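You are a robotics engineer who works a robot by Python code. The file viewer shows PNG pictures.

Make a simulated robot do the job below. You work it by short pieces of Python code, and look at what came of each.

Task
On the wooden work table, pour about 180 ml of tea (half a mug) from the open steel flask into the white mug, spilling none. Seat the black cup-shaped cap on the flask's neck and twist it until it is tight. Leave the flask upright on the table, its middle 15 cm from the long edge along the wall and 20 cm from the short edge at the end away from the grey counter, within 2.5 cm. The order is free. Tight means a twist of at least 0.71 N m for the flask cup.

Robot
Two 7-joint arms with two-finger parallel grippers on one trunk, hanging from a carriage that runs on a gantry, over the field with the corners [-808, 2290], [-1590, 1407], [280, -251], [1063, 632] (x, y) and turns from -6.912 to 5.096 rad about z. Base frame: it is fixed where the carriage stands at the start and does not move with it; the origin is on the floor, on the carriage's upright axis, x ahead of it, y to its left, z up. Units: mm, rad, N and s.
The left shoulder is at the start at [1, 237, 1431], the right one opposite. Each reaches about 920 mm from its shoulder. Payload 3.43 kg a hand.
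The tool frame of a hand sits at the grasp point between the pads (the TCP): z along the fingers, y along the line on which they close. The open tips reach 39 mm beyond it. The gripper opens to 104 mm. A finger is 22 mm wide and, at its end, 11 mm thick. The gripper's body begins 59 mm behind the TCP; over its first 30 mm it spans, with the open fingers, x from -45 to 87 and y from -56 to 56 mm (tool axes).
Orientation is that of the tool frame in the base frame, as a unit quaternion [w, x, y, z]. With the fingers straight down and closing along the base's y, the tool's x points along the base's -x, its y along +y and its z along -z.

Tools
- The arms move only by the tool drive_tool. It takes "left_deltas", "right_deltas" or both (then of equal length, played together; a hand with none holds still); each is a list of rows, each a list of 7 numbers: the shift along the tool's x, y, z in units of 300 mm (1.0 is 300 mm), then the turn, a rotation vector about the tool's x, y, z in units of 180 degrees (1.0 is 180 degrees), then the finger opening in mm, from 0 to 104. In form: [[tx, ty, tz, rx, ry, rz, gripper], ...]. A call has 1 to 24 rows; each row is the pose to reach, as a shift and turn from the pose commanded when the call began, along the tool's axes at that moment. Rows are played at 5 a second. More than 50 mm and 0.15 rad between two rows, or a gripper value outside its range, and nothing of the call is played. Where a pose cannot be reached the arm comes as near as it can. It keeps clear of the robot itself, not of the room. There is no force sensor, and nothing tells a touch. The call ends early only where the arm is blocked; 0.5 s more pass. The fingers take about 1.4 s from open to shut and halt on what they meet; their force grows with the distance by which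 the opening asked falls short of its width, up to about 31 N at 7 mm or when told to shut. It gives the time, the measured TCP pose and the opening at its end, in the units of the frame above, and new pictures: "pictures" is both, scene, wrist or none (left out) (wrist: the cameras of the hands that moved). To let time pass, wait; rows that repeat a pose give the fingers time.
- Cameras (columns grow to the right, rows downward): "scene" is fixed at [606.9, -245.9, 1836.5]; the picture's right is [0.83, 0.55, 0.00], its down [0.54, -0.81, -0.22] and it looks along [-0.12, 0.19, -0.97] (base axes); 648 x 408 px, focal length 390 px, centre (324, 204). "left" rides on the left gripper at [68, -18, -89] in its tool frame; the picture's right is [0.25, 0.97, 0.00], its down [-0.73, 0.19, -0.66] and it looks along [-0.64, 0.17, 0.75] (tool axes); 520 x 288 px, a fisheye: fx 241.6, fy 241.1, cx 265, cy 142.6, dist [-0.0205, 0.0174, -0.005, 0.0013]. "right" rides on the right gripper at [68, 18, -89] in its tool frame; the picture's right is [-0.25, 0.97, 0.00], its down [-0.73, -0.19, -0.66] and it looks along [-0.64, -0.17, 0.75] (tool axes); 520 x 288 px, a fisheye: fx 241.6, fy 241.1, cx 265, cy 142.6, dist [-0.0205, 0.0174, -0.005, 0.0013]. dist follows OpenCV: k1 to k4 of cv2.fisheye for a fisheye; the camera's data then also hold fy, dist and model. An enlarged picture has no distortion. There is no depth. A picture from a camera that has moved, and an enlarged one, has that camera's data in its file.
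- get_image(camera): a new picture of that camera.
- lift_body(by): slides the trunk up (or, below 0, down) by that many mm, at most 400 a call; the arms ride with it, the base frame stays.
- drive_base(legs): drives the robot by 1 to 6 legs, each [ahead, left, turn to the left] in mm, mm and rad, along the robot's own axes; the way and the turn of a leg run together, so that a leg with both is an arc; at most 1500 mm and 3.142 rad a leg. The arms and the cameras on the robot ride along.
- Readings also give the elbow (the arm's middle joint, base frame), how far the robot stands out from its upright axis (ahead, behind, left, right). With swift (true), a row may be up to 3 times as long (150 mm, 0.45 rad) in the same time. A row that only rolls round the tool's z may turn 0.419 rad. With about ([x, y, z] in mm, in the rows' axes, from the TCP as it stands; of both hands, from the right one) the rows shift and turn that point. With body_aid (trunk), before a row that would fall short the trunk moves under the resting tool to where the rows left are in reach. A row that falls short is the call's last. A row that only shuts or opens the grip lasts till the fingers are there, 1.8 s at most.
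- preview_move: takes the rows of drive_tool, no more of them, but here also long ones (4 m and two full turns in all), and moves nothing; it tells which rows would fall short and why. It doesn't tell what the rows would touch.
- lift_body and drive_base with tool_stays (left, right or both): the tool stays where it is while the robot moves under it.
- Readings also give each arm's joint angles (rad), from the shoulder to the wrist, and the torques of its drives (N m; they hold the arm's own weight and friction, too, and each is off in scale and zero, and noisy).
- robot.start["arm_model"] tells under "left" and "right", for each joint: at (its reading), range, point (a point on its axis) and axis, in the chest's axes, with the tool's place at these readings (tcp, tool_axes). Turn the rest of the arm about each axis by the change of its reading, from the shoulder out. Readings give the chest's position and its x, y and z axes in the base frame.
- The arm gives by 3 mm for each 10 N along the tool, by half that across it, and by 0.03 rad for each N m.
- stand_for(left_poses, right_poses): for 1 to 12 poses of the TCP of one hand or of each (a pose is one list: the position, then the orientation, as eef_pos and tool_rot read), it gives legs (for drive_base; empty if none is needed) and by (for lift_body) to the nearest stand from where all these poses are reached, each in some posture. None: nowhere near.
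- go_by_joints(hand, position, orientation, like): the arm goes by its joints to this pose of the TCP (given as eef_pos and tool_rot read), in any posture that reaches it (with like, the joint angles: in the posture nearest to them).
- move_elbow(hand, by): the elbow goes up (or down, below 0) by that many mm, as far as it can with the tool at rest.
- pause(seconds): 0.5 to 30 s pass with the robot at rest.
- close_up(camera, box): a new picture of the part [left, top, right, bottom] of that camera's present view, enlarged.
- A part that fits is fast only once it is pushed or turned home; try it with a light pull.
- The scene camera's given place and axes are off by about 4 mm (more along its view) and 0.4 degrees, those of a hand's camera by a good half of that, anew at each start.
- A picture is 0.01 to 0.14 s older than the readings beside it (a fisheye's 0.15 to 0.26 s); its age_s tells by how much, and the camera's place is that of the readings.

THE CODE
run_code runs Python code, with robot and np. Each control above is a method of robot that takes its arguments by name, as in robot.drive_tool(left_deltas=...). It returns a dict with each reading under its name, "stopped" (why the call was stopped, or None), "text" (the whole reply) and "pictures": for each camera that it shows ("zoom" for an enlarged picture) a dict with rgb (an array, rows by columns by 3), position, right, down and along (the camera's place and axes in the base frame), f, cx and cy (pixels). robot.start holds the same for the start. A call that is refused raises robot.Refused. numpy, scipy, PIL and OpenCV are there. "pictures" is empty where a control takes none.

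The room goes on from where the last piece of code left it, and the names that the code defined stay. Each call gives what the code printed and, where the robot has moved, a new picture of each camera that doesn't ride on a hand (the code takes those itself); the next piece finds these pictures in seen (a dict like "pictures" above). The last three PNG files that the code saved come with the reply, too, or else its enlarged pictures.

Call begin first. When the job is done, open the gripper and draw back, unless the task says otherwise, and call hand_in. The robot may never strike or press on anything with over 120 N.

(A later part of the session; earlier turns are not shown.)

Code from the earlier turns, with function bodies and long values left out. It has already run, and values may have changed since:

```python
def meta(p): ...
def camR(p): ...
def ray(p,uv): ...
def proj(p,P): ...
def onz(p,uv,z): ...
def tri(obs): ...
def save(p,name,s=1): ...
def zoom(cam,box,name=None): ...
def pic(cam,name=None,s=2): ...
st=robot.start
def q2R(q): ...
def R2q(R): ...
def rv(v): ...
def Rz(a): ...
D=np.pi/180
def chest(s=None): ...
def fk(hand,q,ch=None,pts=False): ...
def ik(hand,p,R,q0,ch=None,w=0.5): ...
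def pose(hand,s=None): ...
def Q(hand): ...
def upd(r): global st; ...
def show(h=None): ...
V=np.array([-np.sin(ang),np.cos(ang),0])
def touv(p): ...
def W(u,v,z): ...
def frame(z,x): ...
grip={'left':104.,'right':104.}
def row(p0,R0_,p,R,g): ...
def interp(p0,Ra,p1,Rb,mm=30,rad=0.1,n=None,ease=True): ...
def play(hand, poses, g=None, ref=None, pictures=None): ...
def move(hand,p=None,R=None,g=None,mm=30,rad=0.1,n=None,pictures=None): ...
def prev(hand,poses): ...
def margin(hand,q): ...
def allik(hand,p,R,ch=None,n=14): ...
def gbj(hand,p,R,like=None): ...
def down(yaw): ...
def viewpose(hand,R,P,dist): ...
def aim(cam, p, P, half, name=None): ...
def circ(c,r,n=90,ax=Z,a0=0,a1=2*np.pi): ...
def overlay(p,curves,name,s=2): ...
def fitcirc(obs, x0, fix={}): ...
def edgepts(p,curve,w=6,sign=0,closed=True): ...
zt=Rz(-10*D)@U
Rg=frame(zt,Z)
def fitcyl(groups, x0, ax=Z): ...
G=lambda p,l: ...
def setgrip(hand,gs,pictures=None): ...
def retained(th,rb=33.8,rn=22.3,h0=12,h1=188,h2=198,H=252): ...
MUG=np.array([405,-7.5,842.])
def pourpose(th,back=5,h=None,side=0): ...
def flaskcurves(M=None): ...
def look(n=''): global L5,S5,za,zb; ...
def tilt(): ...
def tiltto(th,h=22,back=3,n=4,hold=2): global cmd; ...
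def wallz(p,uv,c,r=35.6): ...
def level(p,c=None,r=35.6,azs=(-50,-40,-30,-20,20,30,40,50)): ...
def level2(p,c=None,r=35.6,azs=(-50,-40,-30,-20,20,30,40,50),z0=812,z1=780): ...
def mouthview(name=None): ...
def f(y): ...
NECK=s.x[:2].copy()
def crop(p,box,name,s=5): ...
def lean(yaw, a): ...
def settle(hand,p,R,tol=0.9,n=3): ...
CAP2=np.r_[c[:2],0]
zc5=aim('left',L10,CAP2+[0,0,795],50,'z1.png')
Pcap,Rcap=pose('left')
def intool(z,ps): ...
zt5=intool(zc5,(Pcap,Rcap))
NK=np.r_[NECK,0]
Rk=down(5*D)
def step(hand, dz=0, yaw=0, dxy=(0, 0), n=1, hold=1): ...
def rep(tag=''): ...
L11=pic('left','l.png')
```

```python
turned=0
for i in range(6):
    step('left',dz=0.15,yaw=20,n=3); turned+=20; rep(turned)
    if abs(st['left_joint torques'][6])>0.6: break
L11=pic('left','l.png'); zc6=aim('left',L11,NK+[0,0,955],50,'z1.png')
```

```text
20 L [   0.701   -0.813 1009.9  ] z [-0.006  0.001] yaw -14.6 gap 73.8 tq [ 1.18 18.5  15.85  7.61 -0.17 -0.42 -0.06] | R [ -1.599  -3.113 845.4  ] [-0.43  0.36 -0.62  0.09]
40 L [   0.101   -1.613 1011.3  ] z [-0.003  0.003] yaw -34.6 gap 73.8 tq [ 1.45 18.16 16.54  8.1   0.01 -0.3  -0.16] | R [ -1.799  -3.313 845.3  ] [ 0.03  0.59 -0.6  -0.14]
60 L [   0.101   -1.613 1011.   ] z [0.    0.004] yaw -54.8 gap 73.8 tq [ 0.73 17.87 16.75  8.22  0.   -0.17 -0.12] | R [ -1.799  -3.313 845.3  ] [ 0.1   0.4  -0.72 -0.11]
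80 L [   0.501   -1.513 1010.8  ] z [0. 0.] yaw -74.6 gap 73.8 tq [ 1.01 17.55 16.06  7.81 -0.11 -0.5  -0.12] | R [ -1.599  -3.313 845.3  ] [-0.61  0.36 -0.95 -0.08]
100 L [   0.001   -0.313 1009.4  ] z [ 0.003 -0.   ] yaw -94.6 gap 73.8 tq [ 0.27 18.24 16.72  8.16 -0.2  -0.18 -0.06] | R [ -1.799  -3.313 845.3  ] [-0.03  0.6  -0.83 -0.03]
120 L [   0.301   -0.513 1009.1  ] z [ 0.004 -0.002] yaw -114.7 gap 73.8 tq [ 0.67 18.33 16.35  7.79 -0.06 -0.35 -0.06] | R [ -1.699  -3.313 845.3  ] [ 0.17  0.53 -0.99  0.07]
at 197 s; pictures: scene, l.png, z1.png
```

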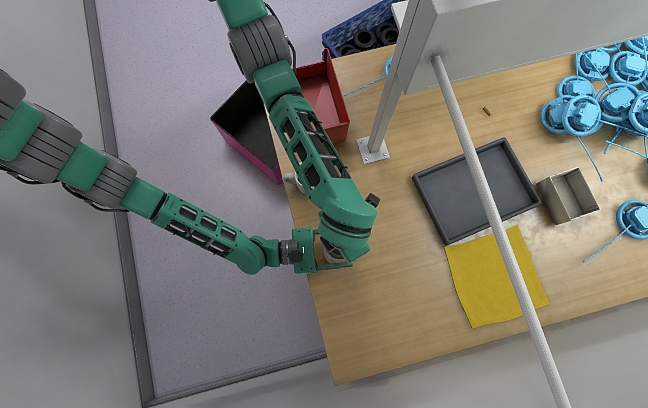

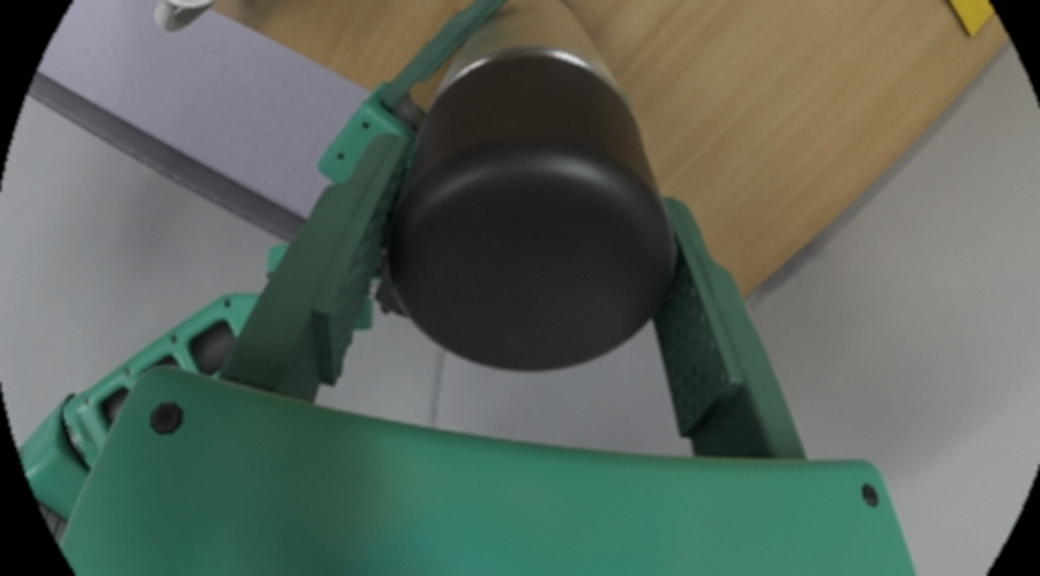

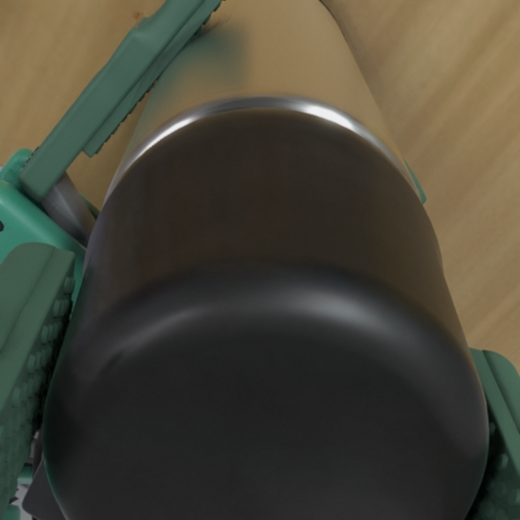

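```python
for i in range(14):
    if Q('left')[6]<-2.6: break
    step('left',dz=0.13,yaw=15,n=2); turned+=15; rep(turned)
    if abs(st['left_joint torques'][6])>0.45: break
print(Q('left'))
L11=pic('left','l.png'); zc6=aim('left',L11,NK+[0,0,955],50,'z1.png')
```

```text
135 L [   0.201   -0.213 1009.   ] z [ 0.004 -0.003] yaw -129.7 gap 73.8 tq [ 1.12 17.48 16.66  7.7  -0.27 -0.39 -0.06] | R [ -1.699  -3.213 845.3  ] [-0.08  0.4  -0.56  0.02]
150 L [   1.101   -1.313 1008.9  ] z [ 0.004 -0.005] yaw -144.8 gap 73.7 tq [ 0.85 17.76 17.09  8.22 -0.21 -0.44 -0.04] | R [ -1.699  -3.213 845.3  ] [ 0.67  0.67 -1.01 -0.04]
165 L [   0.901   -0.113 1008.5  ] z [ 0.    -0.002] yaw -159.7 gap 73.7 tq [ 1.56 17.93 16.15  7.98 -0.21 -0.25 -0.14] | R [ -1.499  -3.313 845.3  ] [ 0.31  0.74 -0.9  -0.1 ]
180 L [   0.601    0.287 1008.3  ] z [ 0.    -0.006] yaw -174.4 gap 73.7 tq [ 1.52 17.46 16.45  7.51 -0.12 -0.27 -0.1 ] | R [ -1.599  -3.213 845.3  ] [-0.12  0.78 -0.95 -0.06]
195 L [   0.401   -0.113 1008.1  ] z [-0.001 -0.006] yaw 170.1 gap 73.7 tq [ 1.53 17.65 17.    8.35 -0.41 -0.71 -0.15] | R [ -1.699  -3.313 845.2  ] [-0.03  0.44 -0.78 -0.05]
210 L [   0.301   -0.913 1009.   ] z [-0.001 -0.006] yaw 155.3 gap 73.7 tq [ 1.37 18.05 17.03  7.73 -0.34 -0.45 -0.06] | R [ -1.699  -3.313 845.2  ] [-0.01  0.6  -0.94  0.07]
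225 L [   0.201   -0.713 1008.8  ] z [-0.    -0.006] yaw 140.4 gap 73.7 tq [ 1.08 17.63 17.37  8.4  -0.13 -0.23 -0.15] | R [ -1.799  -3.113 845.3  ] [-0.11  0.75 -0.7  -0.04]
240 L [   0.301   -0.913 1008.6  ] z [-0.002 -0.004] yaw 125.2 gap 73.7 tq [ 1.16 17.15 16.21  7.58 -0.54 -0.41 -0.11] | R [ -1.799  -3.213 845.2  ] [ 0.11  0.65 -0.5   0.12]
255 L [   0.401   -0.713 1008.5  ] z [-0.005 -0.007] yaw 110.4 gap 73.7 tq [ 1.17 16.56 16.71  8.09 -0.2  -0.32 -0.13] | R [ -1.699  -3.113 845.3  ] [ 0.44  0.64 -0.53  0.12]
270 L [  -0.199   -1.713 1007.8  ] z [-0.004 -0.002] yaw 95.2 gap 73.7 tq [ 0.42 17.93 16.79  7.7  -0.25 -0.53 -0.14] | R [ -1.699  -3.313 845.2  ] [-0.69  0.56 -0.47 -0.07]
285 L [  -0.299   -1.913 1007.7  ] z [-0.003 -0.003] yaw 80.2 gap 73.7 tq [ 0.31 17.75 16.54  7.84 -0.09 -0.44 -0.1 ] | R [ -1.699  -3.313 845.2  ] [-0.01  0.34 -0.85  0.09]
300 L [   0.001   -1.613 1007.5  ] z [-0.006 -0.002] yaw 65.4 gap 73.7 tq [ 0.33 17.77 17.51  8.52 -0.24 -0.39 -0.14] | R [ -1.599  -3.213 845.2  ] [-0.45  0.67 -0.97 -0.04]
315 L [  -0.399   -0.213 1006.6  ] z [-0.004 -0.002] yaw 50.2 gap 73.7 tq [ 1.2  18.44 17.43  8.3  -0.37 -0.43 -0.14] | R [ -1.699  -2.913 845.3  ] [ 0.33  0.68 -0.85  0.11]
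330 L [   0.401   -1.813 1006.4  ] z [-0.003  0.001] yaw 35.2 gap 73.7 tq [ 1.35 18.44 17.13  7.93 -0.34 -0.08 -0.16] | R [ -1.699  -3.213 845.2  ] [ 0.02  0.74 -0.43  0.03]
[-0.545  0.166  1.138  0.339  2.47   2.019 -2.655]
at 208 s; pictures: scene, l.png, z1.png
```

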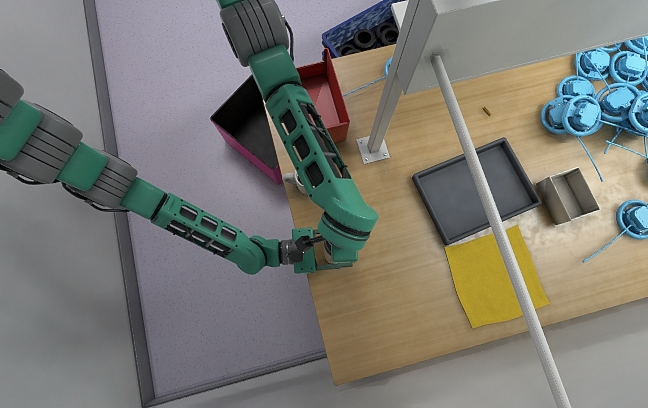

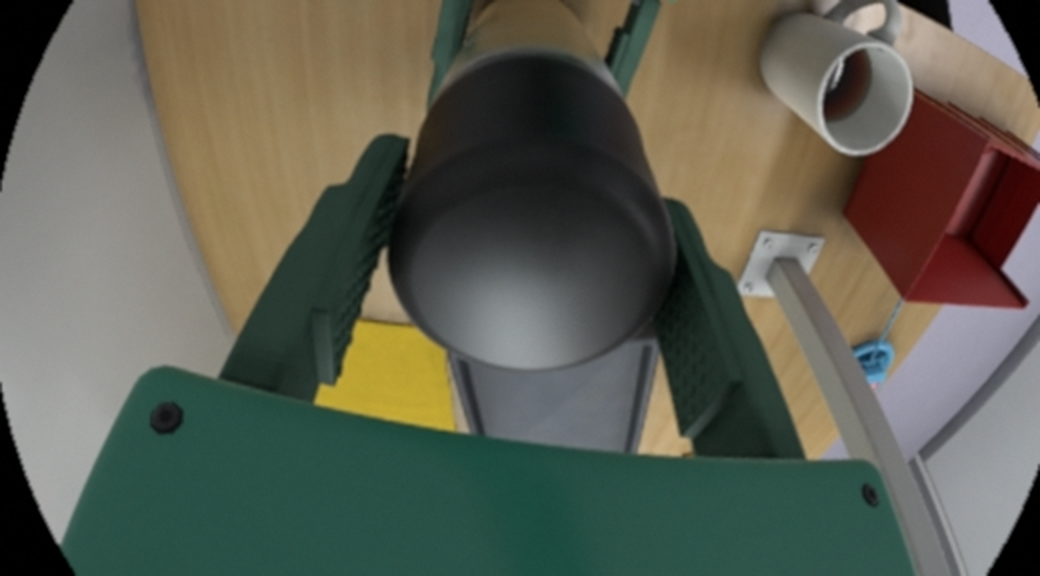

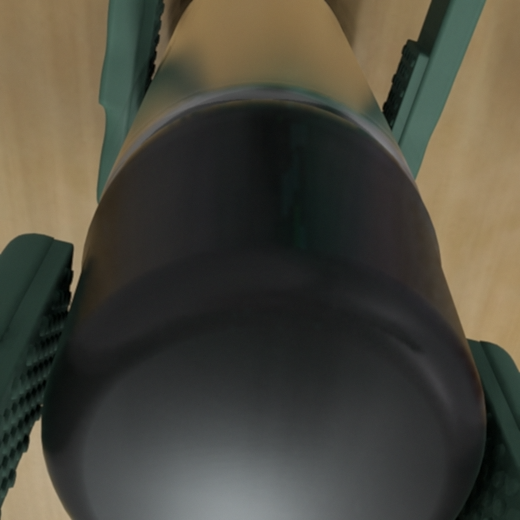

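```python
step('left',dz=-1.5); rep()
setgrip('left',[74,82,92,92]); rep()
step('left',yaw=-150,n=10,hold=0); step('left',yaw=-150,n=10); rep(); print(Q('left'))
Rk=down(-25*D); settle('left',NK+[0,0,1007],Rk); rep()
L11=pic('left','l.png')
setgrip('left',[84,78,72,66,0,0]); rep()
```

```text
L [   0.501   -1.913 1006.3  ] z [-0.003  0.001] yaw 35.2 gap 73.7 tq [ 0.52 18.49 18.19  8.89  0.01 -0.25 -0.12] | R [ -1.699  -3.213 845.2  ] [ 0.01  0.64 -0.94  0.1 ]
 L [   1.101   -0.613 1005.7  ] z [-0.004  0.001] yaw 35.2 gap 91.5 tq [ 0.43 20.36 19.58  9.63  0.08  0.09 -0.03] | R [ -1.799  -3.213 845.2  ] [-0.05  0.62 -0.87  0.12]
 L [   1.401   -0.813 1005.8  ] z [0.    0.002] yaw -24.7 gap 91.5 tq [ 0.63 20.44 18.77  9.77  0.16  0.2  -0.09] | R [ -2.099  -3.213 845.2  ] [ 0.36  0.36 -0.52  0.03]
[-0.545  0.321  0.518  0.976  2.306  2.29   2.419]
 L [   0.401   -0.213 1006.8  ] z [0.    0.002] yaw -25.3 gap 91.5 tq [ 0.68 21.05 18.29  9.51  0.14  0.08 -0.06] | R [ -2.099  -3.213 845.2  ] [-0.08  0.41 -0.55  0.12]
 L [   0.101   -0.613 1006.3  ] z [-0.002  0.002] yaw -25.5 gap 72.7 tq [ 0.94 20.81 18.5   9.94 -0.01 -0.01 -0.01] | R [ -1.999  -2.913 845.4  ] [ 0.06  0.87 -0.37  0.02]
at 219 s; pictures: scene, l.png
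```

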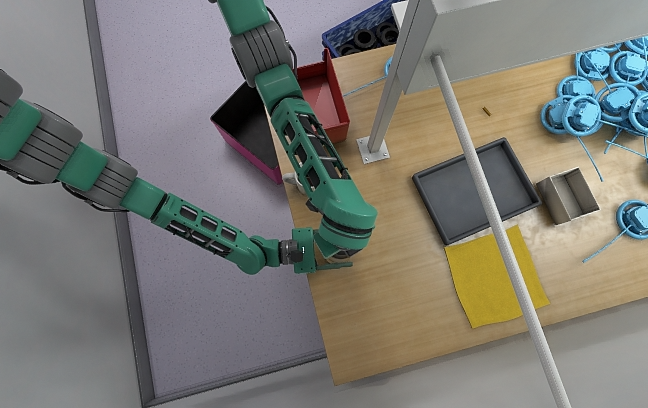

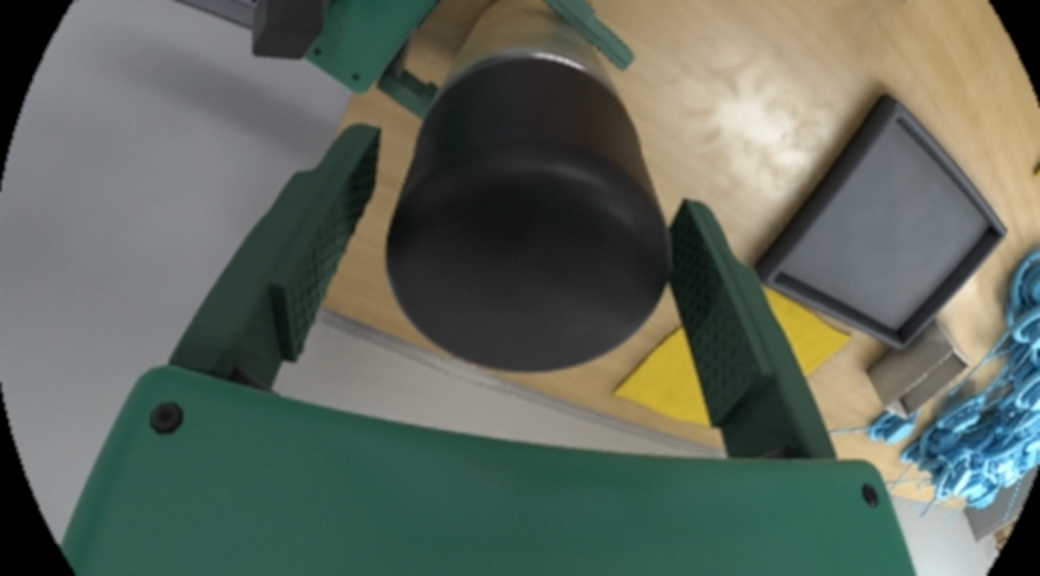

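```python
step('left',dz=1.2); rep()
for i in range(27):
    if Q('left')[6]<-2.5: break
    step('left',dz=0.11,yaw=10,n=2); turned+=10; rep(turned)
    if abs(st['left_joint torques'][6])>0.5: break
print(Q('left'))
L11=pic('left','l.png'); zc6=aim('left',L11,NK+[0,0,955],50,'z1.png')
```

```text
L [   0.601   -0.213 1007.   ] z [-0.003  0.005] yaw -25.5 gap 72.7 tq [ 0.73 20.42 17.49  8.64 -0.21  0.04 -0.09] | R [ -1.899  -3.013 845.3  ] [ 0.52  0.8  -0.61  0.04]
340 L [   1.001    0.287 1007.   ] z [-0.002  0.001] yaw -34.4 gap 72.7 tq [ 0.35 19.84 16.87  8.32  0.09 -0.08 -0.49] | R [ -1.799  -2.713 845.4  ] [ 0.86  0.62 -0.75  0.02]
350 L [   0.301    0.087 1006.2  ] z [0.001 0.002] yaw -43.9 gap 72.7 tq [-0.09 19.14 17.83  9.04  0.05 -0.07 -0.69] | R [ -1.799  -1.913 846.2  ] [ 1.46  0.39 -0.44  0.  ]
[-0.545  0.307  0.55   0.955  2.313  2.278  2.091]
at 221 s; pictures: scene, l.png, z1.png
```

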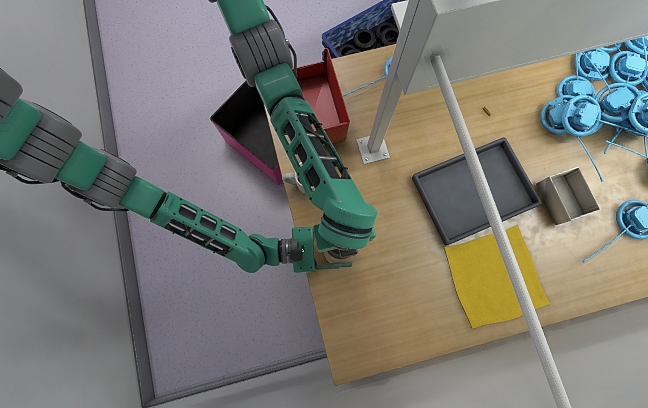

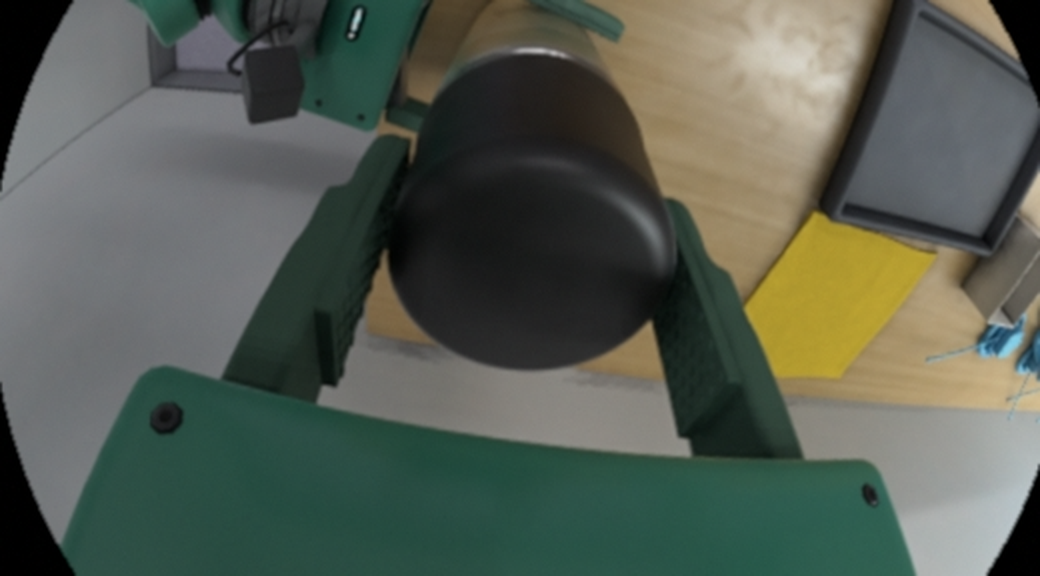

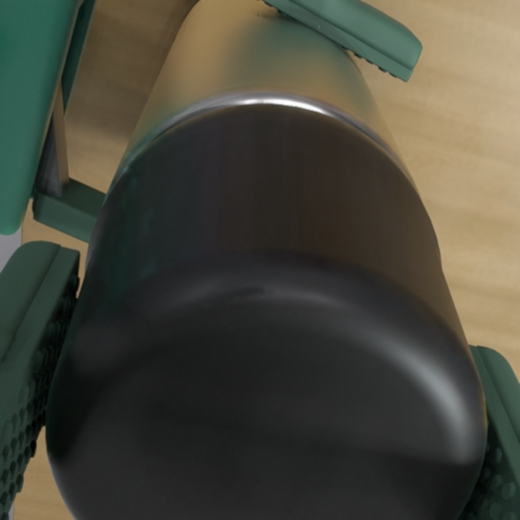

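```python
cy=-45.5
for i in range(8):
    step('left',yaw=4,n=2); turned+=4; cy-=4; rep(turned)
    p,R=pose('left'); yw=np.degrees(np.arctan2(-R[1,0],-R[0,0])); Rr=pose('right')[1]
    print('   lag',round(yw-cy,2),'right yaw',round(np.degrees(np.arctan2(Rr[1,2],Rr[0,2])),2))
    if abs(st['left_joint torques'][6])>1.15: break
L11=pic('left','l.png'); zc6=aim('left',L11,NK+[0,0,955],50,'z1.png')
```

```text
354 L [   0.301   -0.313 1007.4  ] z [ 0.006 -0.001] yaw -48.7 gap 72.7 tq [ 0.42 20.68 18.11  8.84 -0.07  0.05 -0.48] | R [ -1.599  -2.013 846.2  ] [ 1.41  0.49 -0.39  0.02]
   lag 0.83 right yaw 37.69
358 L [   0.601    0.087 1006.8  ] z [ 0.004 -0.002] yaw -53.0 gap 72.7 tq [ 0.96 18.79 17.44  8.52 -0.08  0.15 -0.34] | R [ -2.999  -1.113 845.8  ] [ 0.84  0.74 -0.44  0.  ]
   lag 0.52 right yaw 37.79
362 L [   0.601   -0.013 1006.8  ] z [ 0.001 -0.007] yaw -55.8 gap 72.7 tq [ 0.93 18.24 17.26  8.67  0.   -0.34 -0.85] | R [ -2.699  -0.913 845.9  ] [ 1.51  0.75 -0.34  0.02]
   lag 1.71 right yaw 37.02
366 L [   0.201   -0.213 1006.8  ] z [-0.001 -0.006] yaw -59.7 gap 71.9 tq [ 1.08 19.26 16.66  8.15 -0.13 -0.48 -0.87] | R [ -2.599  -1.313 845.8  ] [ 2.51  0.32 -0.22  0.04]
   lag 1.75 right yaw 36.77
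370 L [   0.501   -0.313 1006.7  ] z [-0.003 -0.005] yaw -63.3 gap 72.1 tq [ 0.59 18.81 16.63  8.08 -0.3  -0.44 -1.12] | R [ -1.399  -1.713 845.7  ] [ 1.51  0.45 -0.14 -0.13]
   lag 2.16 right yaw 36.25
374 L [   0.101    0.287 1006.7  ] z [-0.003 -0.005] yaw -67.0 gap 72.1 tq [ 0.79 18.52 17.45  8.82 -0.09 -0.78 -1.27] | R [ -1.299  -1.713 845.7  ] [ 1.29  0.43 -0.34 -0.03]
   lag 2.5 right yaw 36.1
at 226 s; pictures: scene, l.png, z1.png
```

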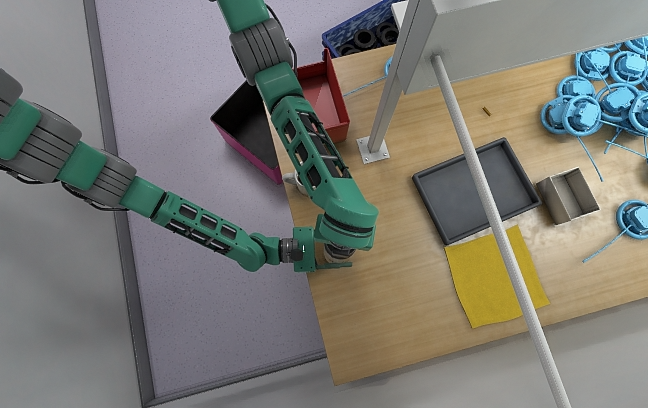

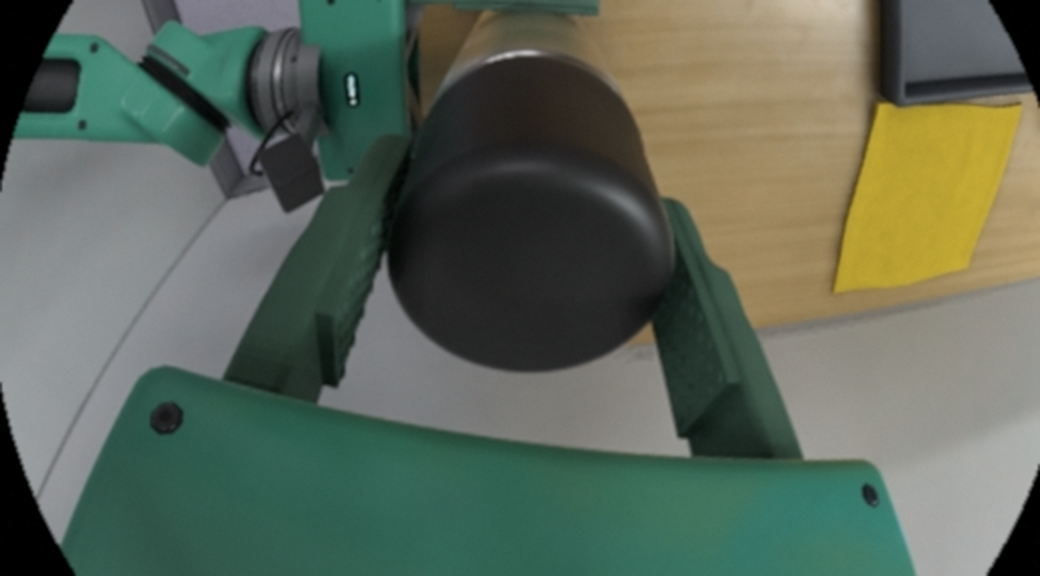

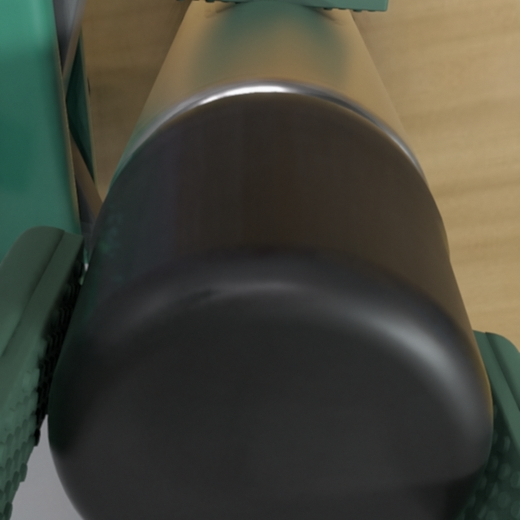

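```python
upd(robot.pause(seconds=1.5)); rep('hold'); print(st['right_finger_gap'])
step('left',yaw=2,n=1); rep('+2')
upd(robot.pause(seconds=1.0)); rep('hold')
step('left',yaw=-3.5,n=2); rep('relax')
step('left',dz=-4,n=2); rep('pull')
step('left',dz=2,n=2); rep('back')
```

```text
hold L [   0.201    0.287 1006.7  ] z [-0.003 -0.008] yaw -67.3 gap 72.1 tq [ 0.58 18.56 17.22  8.77 -0.25 -0.77 -1.13] | R [ -1.299  -1.713 845.7  ] [ 1.81  0.19 -0.16 -0.03]
72.9
+2 L [   0.401    0.087 1006.7  ] z [-0.005 -0.007] yaw -69.1 gap 72.1 tq [ 0.46 18.19 17.17  8.53 -0.28 -0.8  -1.33] | R [ -1.199  -1.813 845.7  ] [ 1.18  0.28 -0.46 -0.05]
hold L [   0.401    0.087 1006.7  ] z [-0.005 -0.007] yaw -69.1 gap 72.1 tq [ 0.87 18.69 17.03  8.52 -0.17 -0.74 -1.28] | R [ -1.199  -1.813 845.7  ] [ 1.92  0.3  -0.66  0.  ]
relax L [   0.501   -0.313 1006.6  ] z [-0.003 -0.008] yaw -67.6 gap 72.1 tq [ 1.16 19.25 16.97  8.55 -0.2  -0.37 -0.33] | R [ -1.399  -3.113 846.7  ] [ 0.97  0.36 -0.69 -0.04]
pull L [   0.401    0.587 1006.3  ] z [-0.003 -0.008] yaw -67.6 gap 72.1 tq [ 0.63 24.04 21.38 11.97 -0.09 -0.1  -0.2 ] | R [ -0.999  -2.813 845.2  ] [ 0.17  0.2  -0.07  0.05]
back L [   0.801   -0.213 1006.5  ] z [-0.006 -0.006] yaw -67.6 gap 72.1 tq [ 1.14 24.41 21.93 11.88 -0.1  -0.33 -0.3 ] | R [ -0.899  -2.913 845.3  ] [-0.14  0.03 -0.42 -0.13]
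at 231 s; pictures: scene
```

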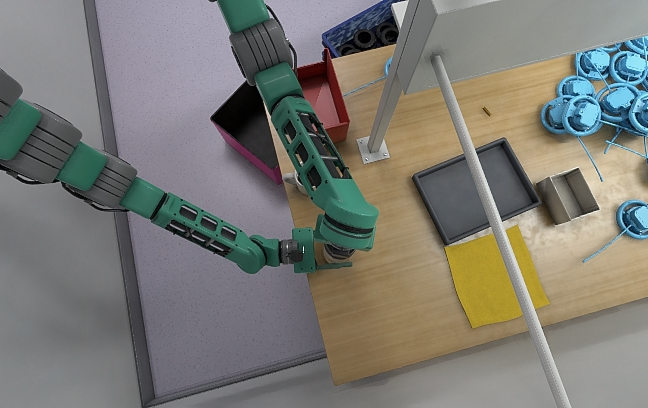

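```python
step('left',dz=1); setgrip('left',[74,84,100,104]); rep()
p,R=pose('left'); move('left',p+[0,0,75],R,mm=15)
L12=pic('left','l.png')
move('left',W(10,520,1085),down(-42*D)); show()
L13=pic('left','l2.png')
ch0=chest()[0]
for dv in (0,-80,-130):
  for dz in (0,-50):
    ch=(ch0+dv*V+[0,0,dz],np.eye(3))
    print(dv,dz,[ (lambda q,e:(q.round(2),round(e,1),margin('right',q).min().round(2)))(*ik('right',P,Rg,Q('right'),ch,w=0.3)) for P in (W(200,150,846),W(90,166,846))])
```

```text
L [   0.101   -1.113 1007.4  ] z [-0.005 -0.004] yaw -67.8 gap 103.7 tq [ 0.18 20.57 18.74 10.1   0.1   0.06 -0.01] | R [ -1.599  -2.813 845.6  ] [-0.31  0.18  0.24 -0.04]
left t 239.0 p [ 377.7  -67.  1084.2] uv [  10.998  520.81  1084.2  ] x [-0.744  0.668  0.003] z [ 0.003  0.007 -1.   ] gap 103.7 
   q [-0.688 -0.74   1.393  1.358  1.984  2.702  1.944] tq [ 0.32  9.37 17.54  9.1  -0.01  0.17 -0.08] elb [100.3, 158.2, 1173.7]
right t 239.0 p [ 573.9 -128.7  845.6] uv [ 96.103 333.571 845.6  ] x [-0.002 -0.002  1.   ] z [0.786 0.619 0.003] gap 72.9 
   q [-0.131 -0.033 -0.061  1.121  2.524 -0.867  0.923] tq [ 0.2   9.68  7.87  7.39  0.59 -0.49  0.07] elb [102.9, -298.1, 1072.9]
0 0 [(array([-0.01,  0.77, -0.23,  0.33,  2.52, -0.99,  0.89]), np.float64(46.3), np.float64(0.23)), (array([ 0.17,  0.68, -0.23,  0.33,  2.5 , -1.27,  0.98]), np.float64(1.4), np.float64(0.23))]
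0 -50 [(array([ 0.  ,  0.81, -0.23,  0.33,  2.51, -1.03,  0.95]), np.float64(15.7), np.float64(0.23)), (array([ 0.17,  0.29, -0.04,  0.87,  2.24, -1.08,  1.28]), np.float64(0.0), np.float64(0.41))]
-80 0 [(array([-0.11,  0.7 , -0.23,  0.33,  2.69, -1.04,  0.78]), np.float64(13.5), np.float64(0.17)), (array([ 0.06,  0.18, -0.08,  0.9 ,  2.4 , -1.04,  1.08]), np.float64(0.0), np.float64(0.37))]
-80 -50 [(array([-0.11,  0.41, -0.09,  0.75,  2.45, -0.85,  1.  ]), np.float64(0.0), np.float64(0.37)), (array([ 0.06,  0.01,  0.02,  1.14,  2.23, -0.94,  1.26]), np.float64(0.0), np.float64(0.47))]
-130 0 [(array([-0.19,  0.52, -0.18,  0.52,  2.73, -0.96,  0.75]), np.float64(0.0), np.float64(0.13)), (array([-0.04,  0.03, -0.06,  1.06,  2.44, -0.94,  1.02]), np.float64(0.0), np.float64(0.39))]
-130 -50 [(array([-0.19,  0.24, -0.04,  0.93,  2.46, -0.74,  0.96]), np.float64(0.0), np.float64(0.41)), (array([-0.04, -0.11,  0.03,  1.27,  2.27, -0.84,  1.19]), np.float64(0.0), np.float64(0.48))]
at 239 s; pictures: scene, l.png, l2.png
```

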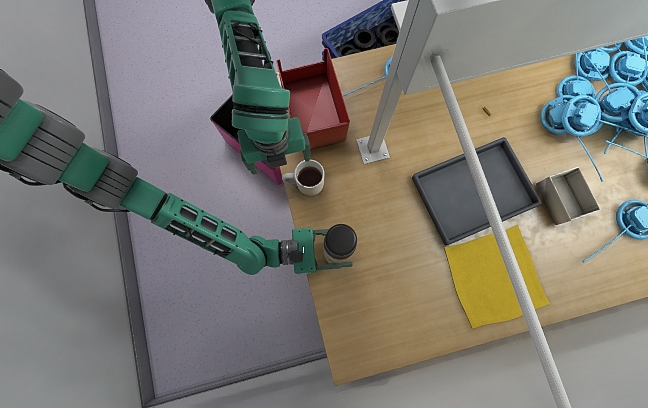

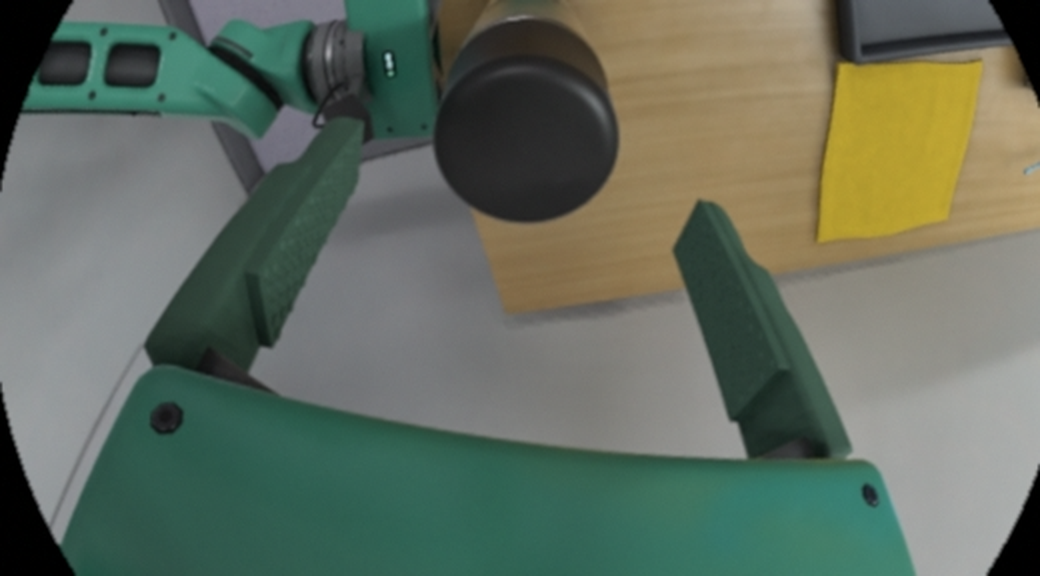

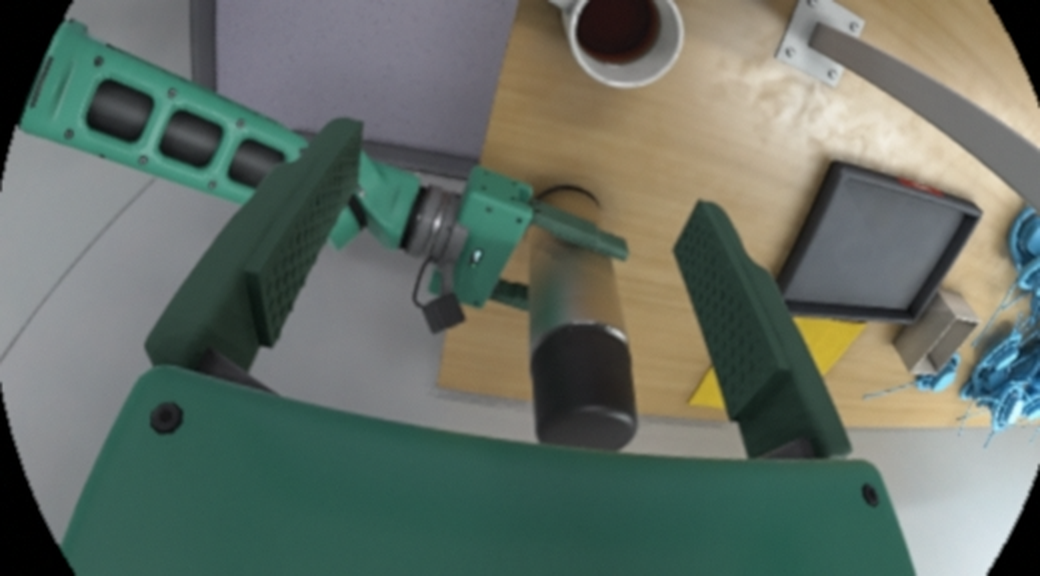

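```python
Pr0,Rr0=pose('right'); print(Pr0,Rr0)
move('right',Pr0+[0,0,85],Rg,mm=14)
d=-125*V
upd(robot.drive_base(legs=[[float(d[0]),float(d[1]),0]]))
upd(robot.lift_body(by=-45)); show(); print(chest()[0])
L14=pic('left','l.png')
zc_=aim('left',L14,W(80,60,750),150,'z1.png')
S9=pic('scene'); zs9=zoom('scene',[300,250,520,400],'z2.png')
```

```text
[ 573.9 -128.7  845.6] [[-0.002  0.619  0.786]
 [-0.002 -0.786  0.619]
 [ 1.    -0.     0.003]]
move error [-3.   0.7 -0.8] 0.005123562734178161
left t 244.0 p [ 470.5 -150.2 1040.4] uv [  11.046  396.174 1040.4  ] x [-0.744  0.668  0.007] z [-0.001  0.009 -1.   ] gap 103.7 
   q [-0.686 -0.744  1.395  1.356  1.99   2.697  1.946] tq [ 0.66  8.56 17.18  9.5   0.06  0.08 -0.07] elb [195.1, 73.7, 1130.3]
right t 244.0 p [ 666.8 -211.3  885.4] uv [ 96.664 209.261 885.4  ] x [-0.004 -0.003  1.   ] z [0.787 0.616 0.004] gap 72.9 
   q [-0.133 -0.244  0.072  1.443  2.224 -0.702  1.199] tq [ 0.28 11.   11.87 11.99  1.3  -0.77 -0.06] elb [150.4, -390.6, 1032.8]
[ 180.9 -149.6 1355.2]
at 244 s; pictures: scene, l.png, z1.png, z2.png
```

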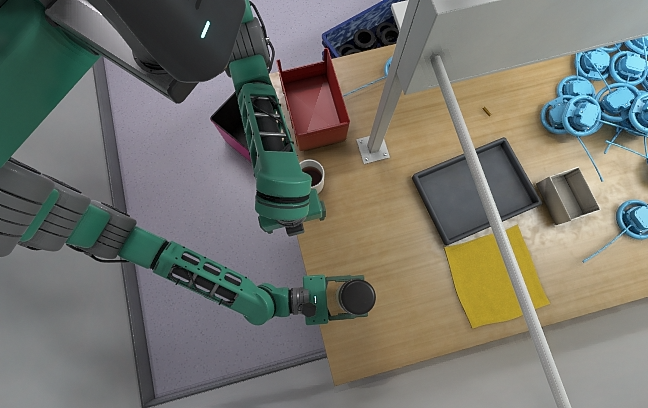

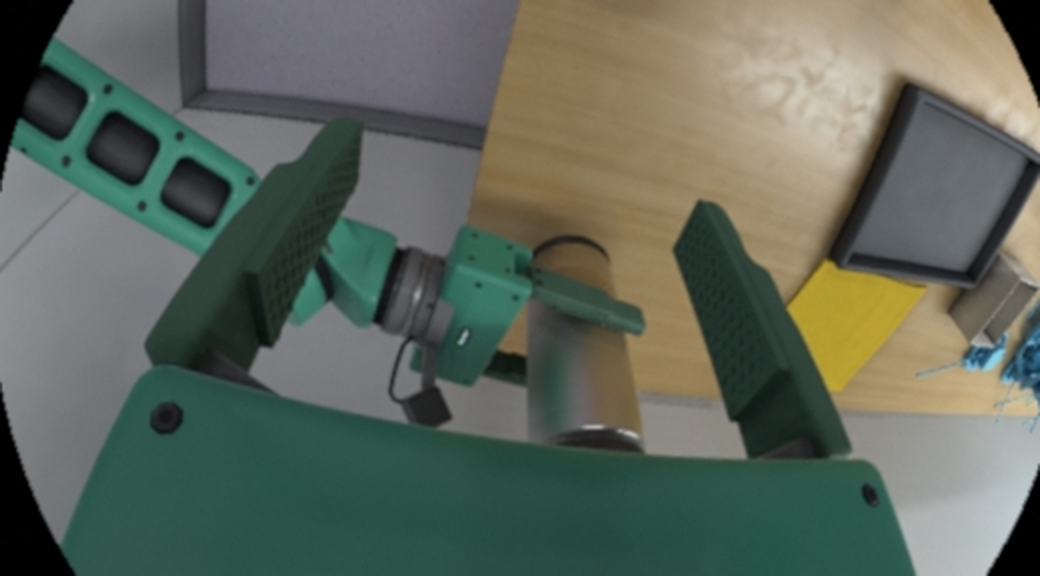

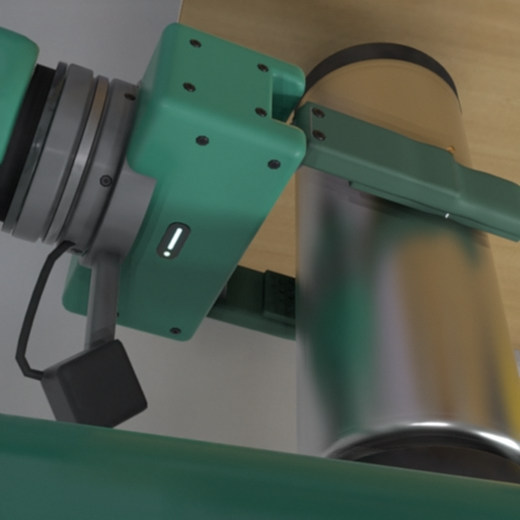

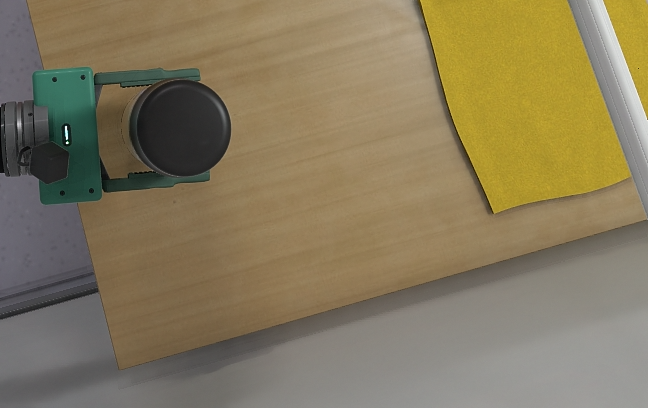

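```python
for uv in [(119,370),(646,219),(30,20),(97,285)]: print(uv,touv(onz(zs9,uv,750)))
print('left cam corner',touv(onz(L12,(506/2,314/2),750)),touv(onz(L12,(1038/2,230/2),750)))
off=NK-np.r_[Pr0[:2],0]; print(off)
T=W(200,150,0)-off
print(prev('right',[(T+[0,0,880],Rg),(T+[0,0,845],Rg),(T+[0,0,845]-110*zt,Rg)]))
move('right',T+[0,0,880],Rg,mm=15); settle('right',T+[0,0,880],Rg,tol=1.5)
move('right',T+[0,0,852],Rg,mm=8); show('right')
for i in range(5):
    step('right',dz=2); print(pose('right')[0]-T,st['right_joint torques'])
    if pose('right')[0][2]<846.0: break
```

```text
(119, 370) [ -1.477  -1.559 750.   ]
(646, 219) [532.754   0.272 750.   ]
(30, 20) [ -3.673 340.683 750.   ]
(97, 285) [ -2.342  77.273 750.   ]
left cam corner [  0.621   2.579 750.   ] [891.476   1.611 750.   ]
[1.099 2.313 0.   ]
every row is in reach
move error [-2.721 -0.324 -1.9  ] 0.004809502744329374
move error [ 1.779 -0.124  2.9  ] 0.008993183772891307
right t 248.5 p [ 780.6 -176.4  854.9] uv [198.64  147.866 854.9  ] x [-0.     0.009  1.   ] z [ 0.786  0.618 -0.005] gap 72.9 
   q [-0.178  0.257 -0.042  0.922  2.429 -0.74   0.977] tq [-0.16 18.27 14.95 12.44  0.94 -1.02  0.05] elb [288.9, -363.8, 1048.1]
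[  0.679   0.076 851.5  ] [0.7, 18.87, 14.06, 11.54, 1.1, -1.11, -0.03]
[  1.879   1.676 850.7  ] [-0.09, 18.9, 14.44, 11.27, 1.1, -1.23, 0.0]
[  0.679   0.276 847.3  ] [-0.36, 19.53, 14.3, 11.44, 1.15, -1.2, -0.04]
[  1.479  -0.424 845.3  ] [0.01, 17.54, 13.47, 10.94, 0.72, -0.97, 0.05]
at 251 s; pictures: scene
```

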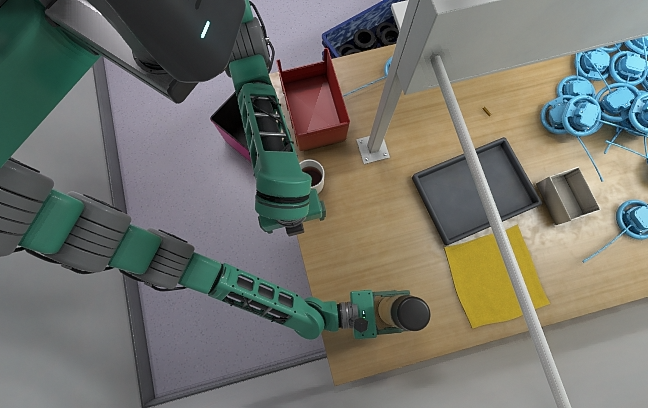

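```python
step('right',dz=0.7)
setgrip('right',[72,77,84,95,104,104]); show('right')
p,R=pose('right')
move('right',p-130*zt,R,mm=15); show('right')
R10=pic('right','r.png'); ze=aim('right',R10,W(200,150,780),70,'z1.png')
S10=pic('scene'); zs10=zoom('scene',[310,270,470,395],'z2.png')
```

```text
right t 253.6 p [ 780.1 -175.7  845.4] uv [198.827 148.706 845.4  ] x [-0.001  0.003  1.   ] z [ 0.786  0.618 -0.001] gap 103.9 
   q [-0.178  0.297 -0.066  0.866  2.484 -0.775  0.935] tq [ 0.39 15.54 11.42  9.72  0.63 -0.54 -0.01] elb [301.2, -365.0, 1050.6]
right t 257.2 p [ 678.7 -256.   844.3] uv [ 71.341 170.552 844.3  ] x [-0.001  0.003  1.   ] z [ 0.789  0.615 -0.001] gap 103.9 
   q [ 0.005 -0.133  0.021  1.274  2.271 -0.894  1.194] tq [-0.33  8.53  9.85  9.69  0.84 -0.3   0.07] elb [177.0, -384.0, 1030.4]
at 257 s; pictures: scene, r.png, z1.png, z2.png
```

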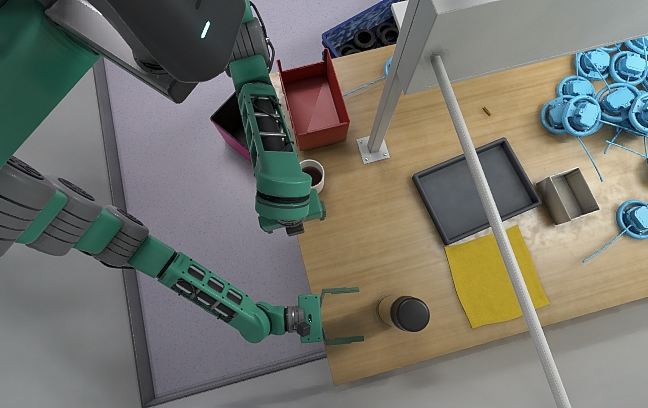

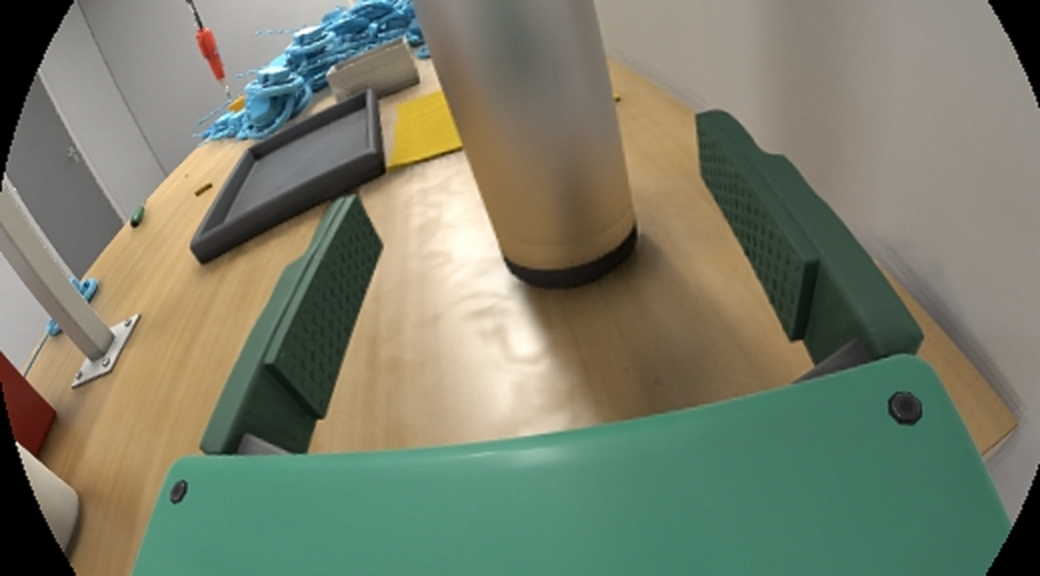

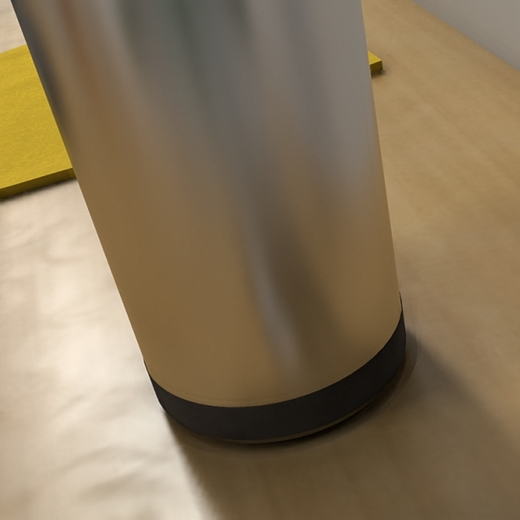

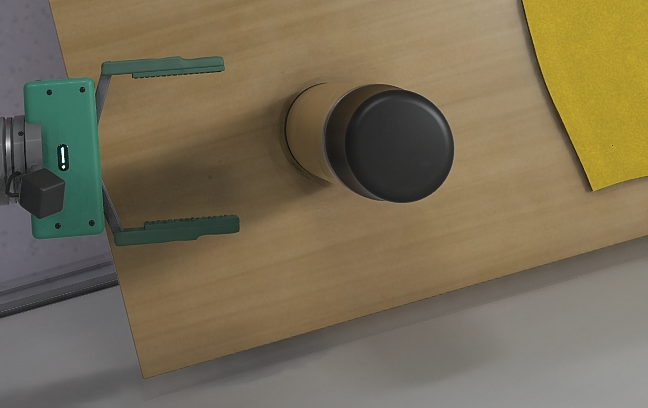

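```python
x,e=fitcirc([(zs10,[(346,146),(454,146),(400,90),(400,203)])],[780,-174,1008,34],{2:1008}); print('cap top',touv(x[:3]),x[3],'corner',touv(onz(zs10,(143,378),750)))
x,e=fitcirc([(ze,[(160,402),(200,434),(255,442),(330,422),(404,355)])],[780,-174,751,38],{2:751}); print('base',touv(x[:3]),x[3],'corner',touv(onz(R10,(508.5,213),750)))
p,R=pose('right')
move('right',p-70*zt+[0,0,130],R,mm=20)
move('left',W(-10,610,1030),down(-42*D),mm=20); show()
R11=pic('right'); aim('right',R11,W(200,150,950),100,'z1.png')
L15=pic('left'); zl=aim('left',L15,MUG-[0,0,30],100,'z2.png')
S11=pic('scene'); zs11=zoom('scene',[270,130,480,390],'z3.png')
```

```text
cap top [ 196.965  143.561 1008.   ] 34.01331924385139 corner [ -1.548  -0.96  750.   ]
base [201.919 149.026 751.   ] 38.813167732892595 corner [  0.297   3.756 750.   ]
left t 263.3 p [ 298.   -23.6 1029.1] uv [  -9.925  609.116 1029.1  ] x [-0.744  0.668 -0.001] z [-0.001 -0.004 -1.   ] gap 103.7 
   q [-0.747 -1.18   0.637  2.519  2.075  2.606  2.087] tq [ 0.23 -2.87  9.25  9.1  -0.04  0.2  -0.09] elb [34.8, 221.1, 1128.4]
right t 263.3 p [ 623.4 -299.2  975.7] uv [  2.256 182.862 975.7  ] x [-0.003  0.004  1.   ] z [ 0.787  0.616 -0.   ] gap 103.9 
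   q [ 0.162 -0.555  0.271  1.765  1.911 -0.969  1.7  ] tq [-0.46  4.3   8.82 10.73  1.11  0.25  0.04] elb [85.2, -368.0, 1045.2]
at 263 s; pictures: scene, z1.png, z2.png, z3.png
```

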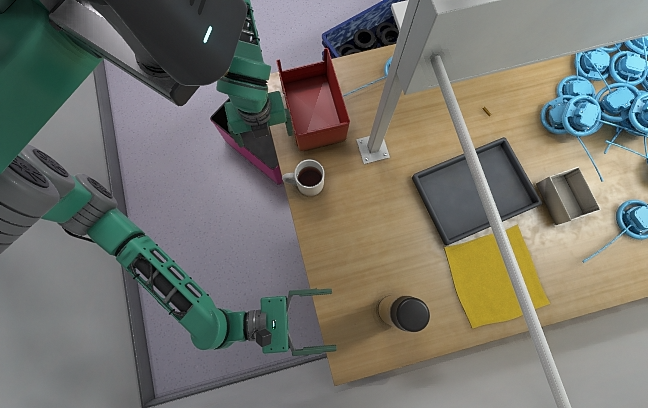

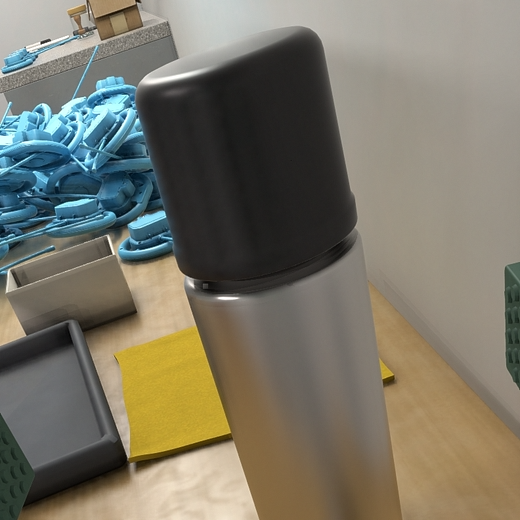

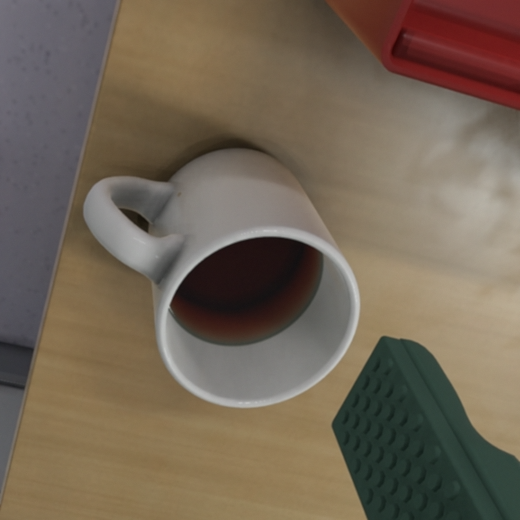

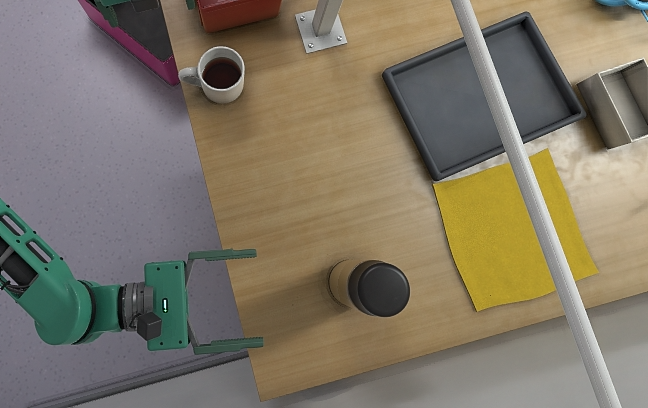

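Request:
hand_in()

```text
Handed in.
```

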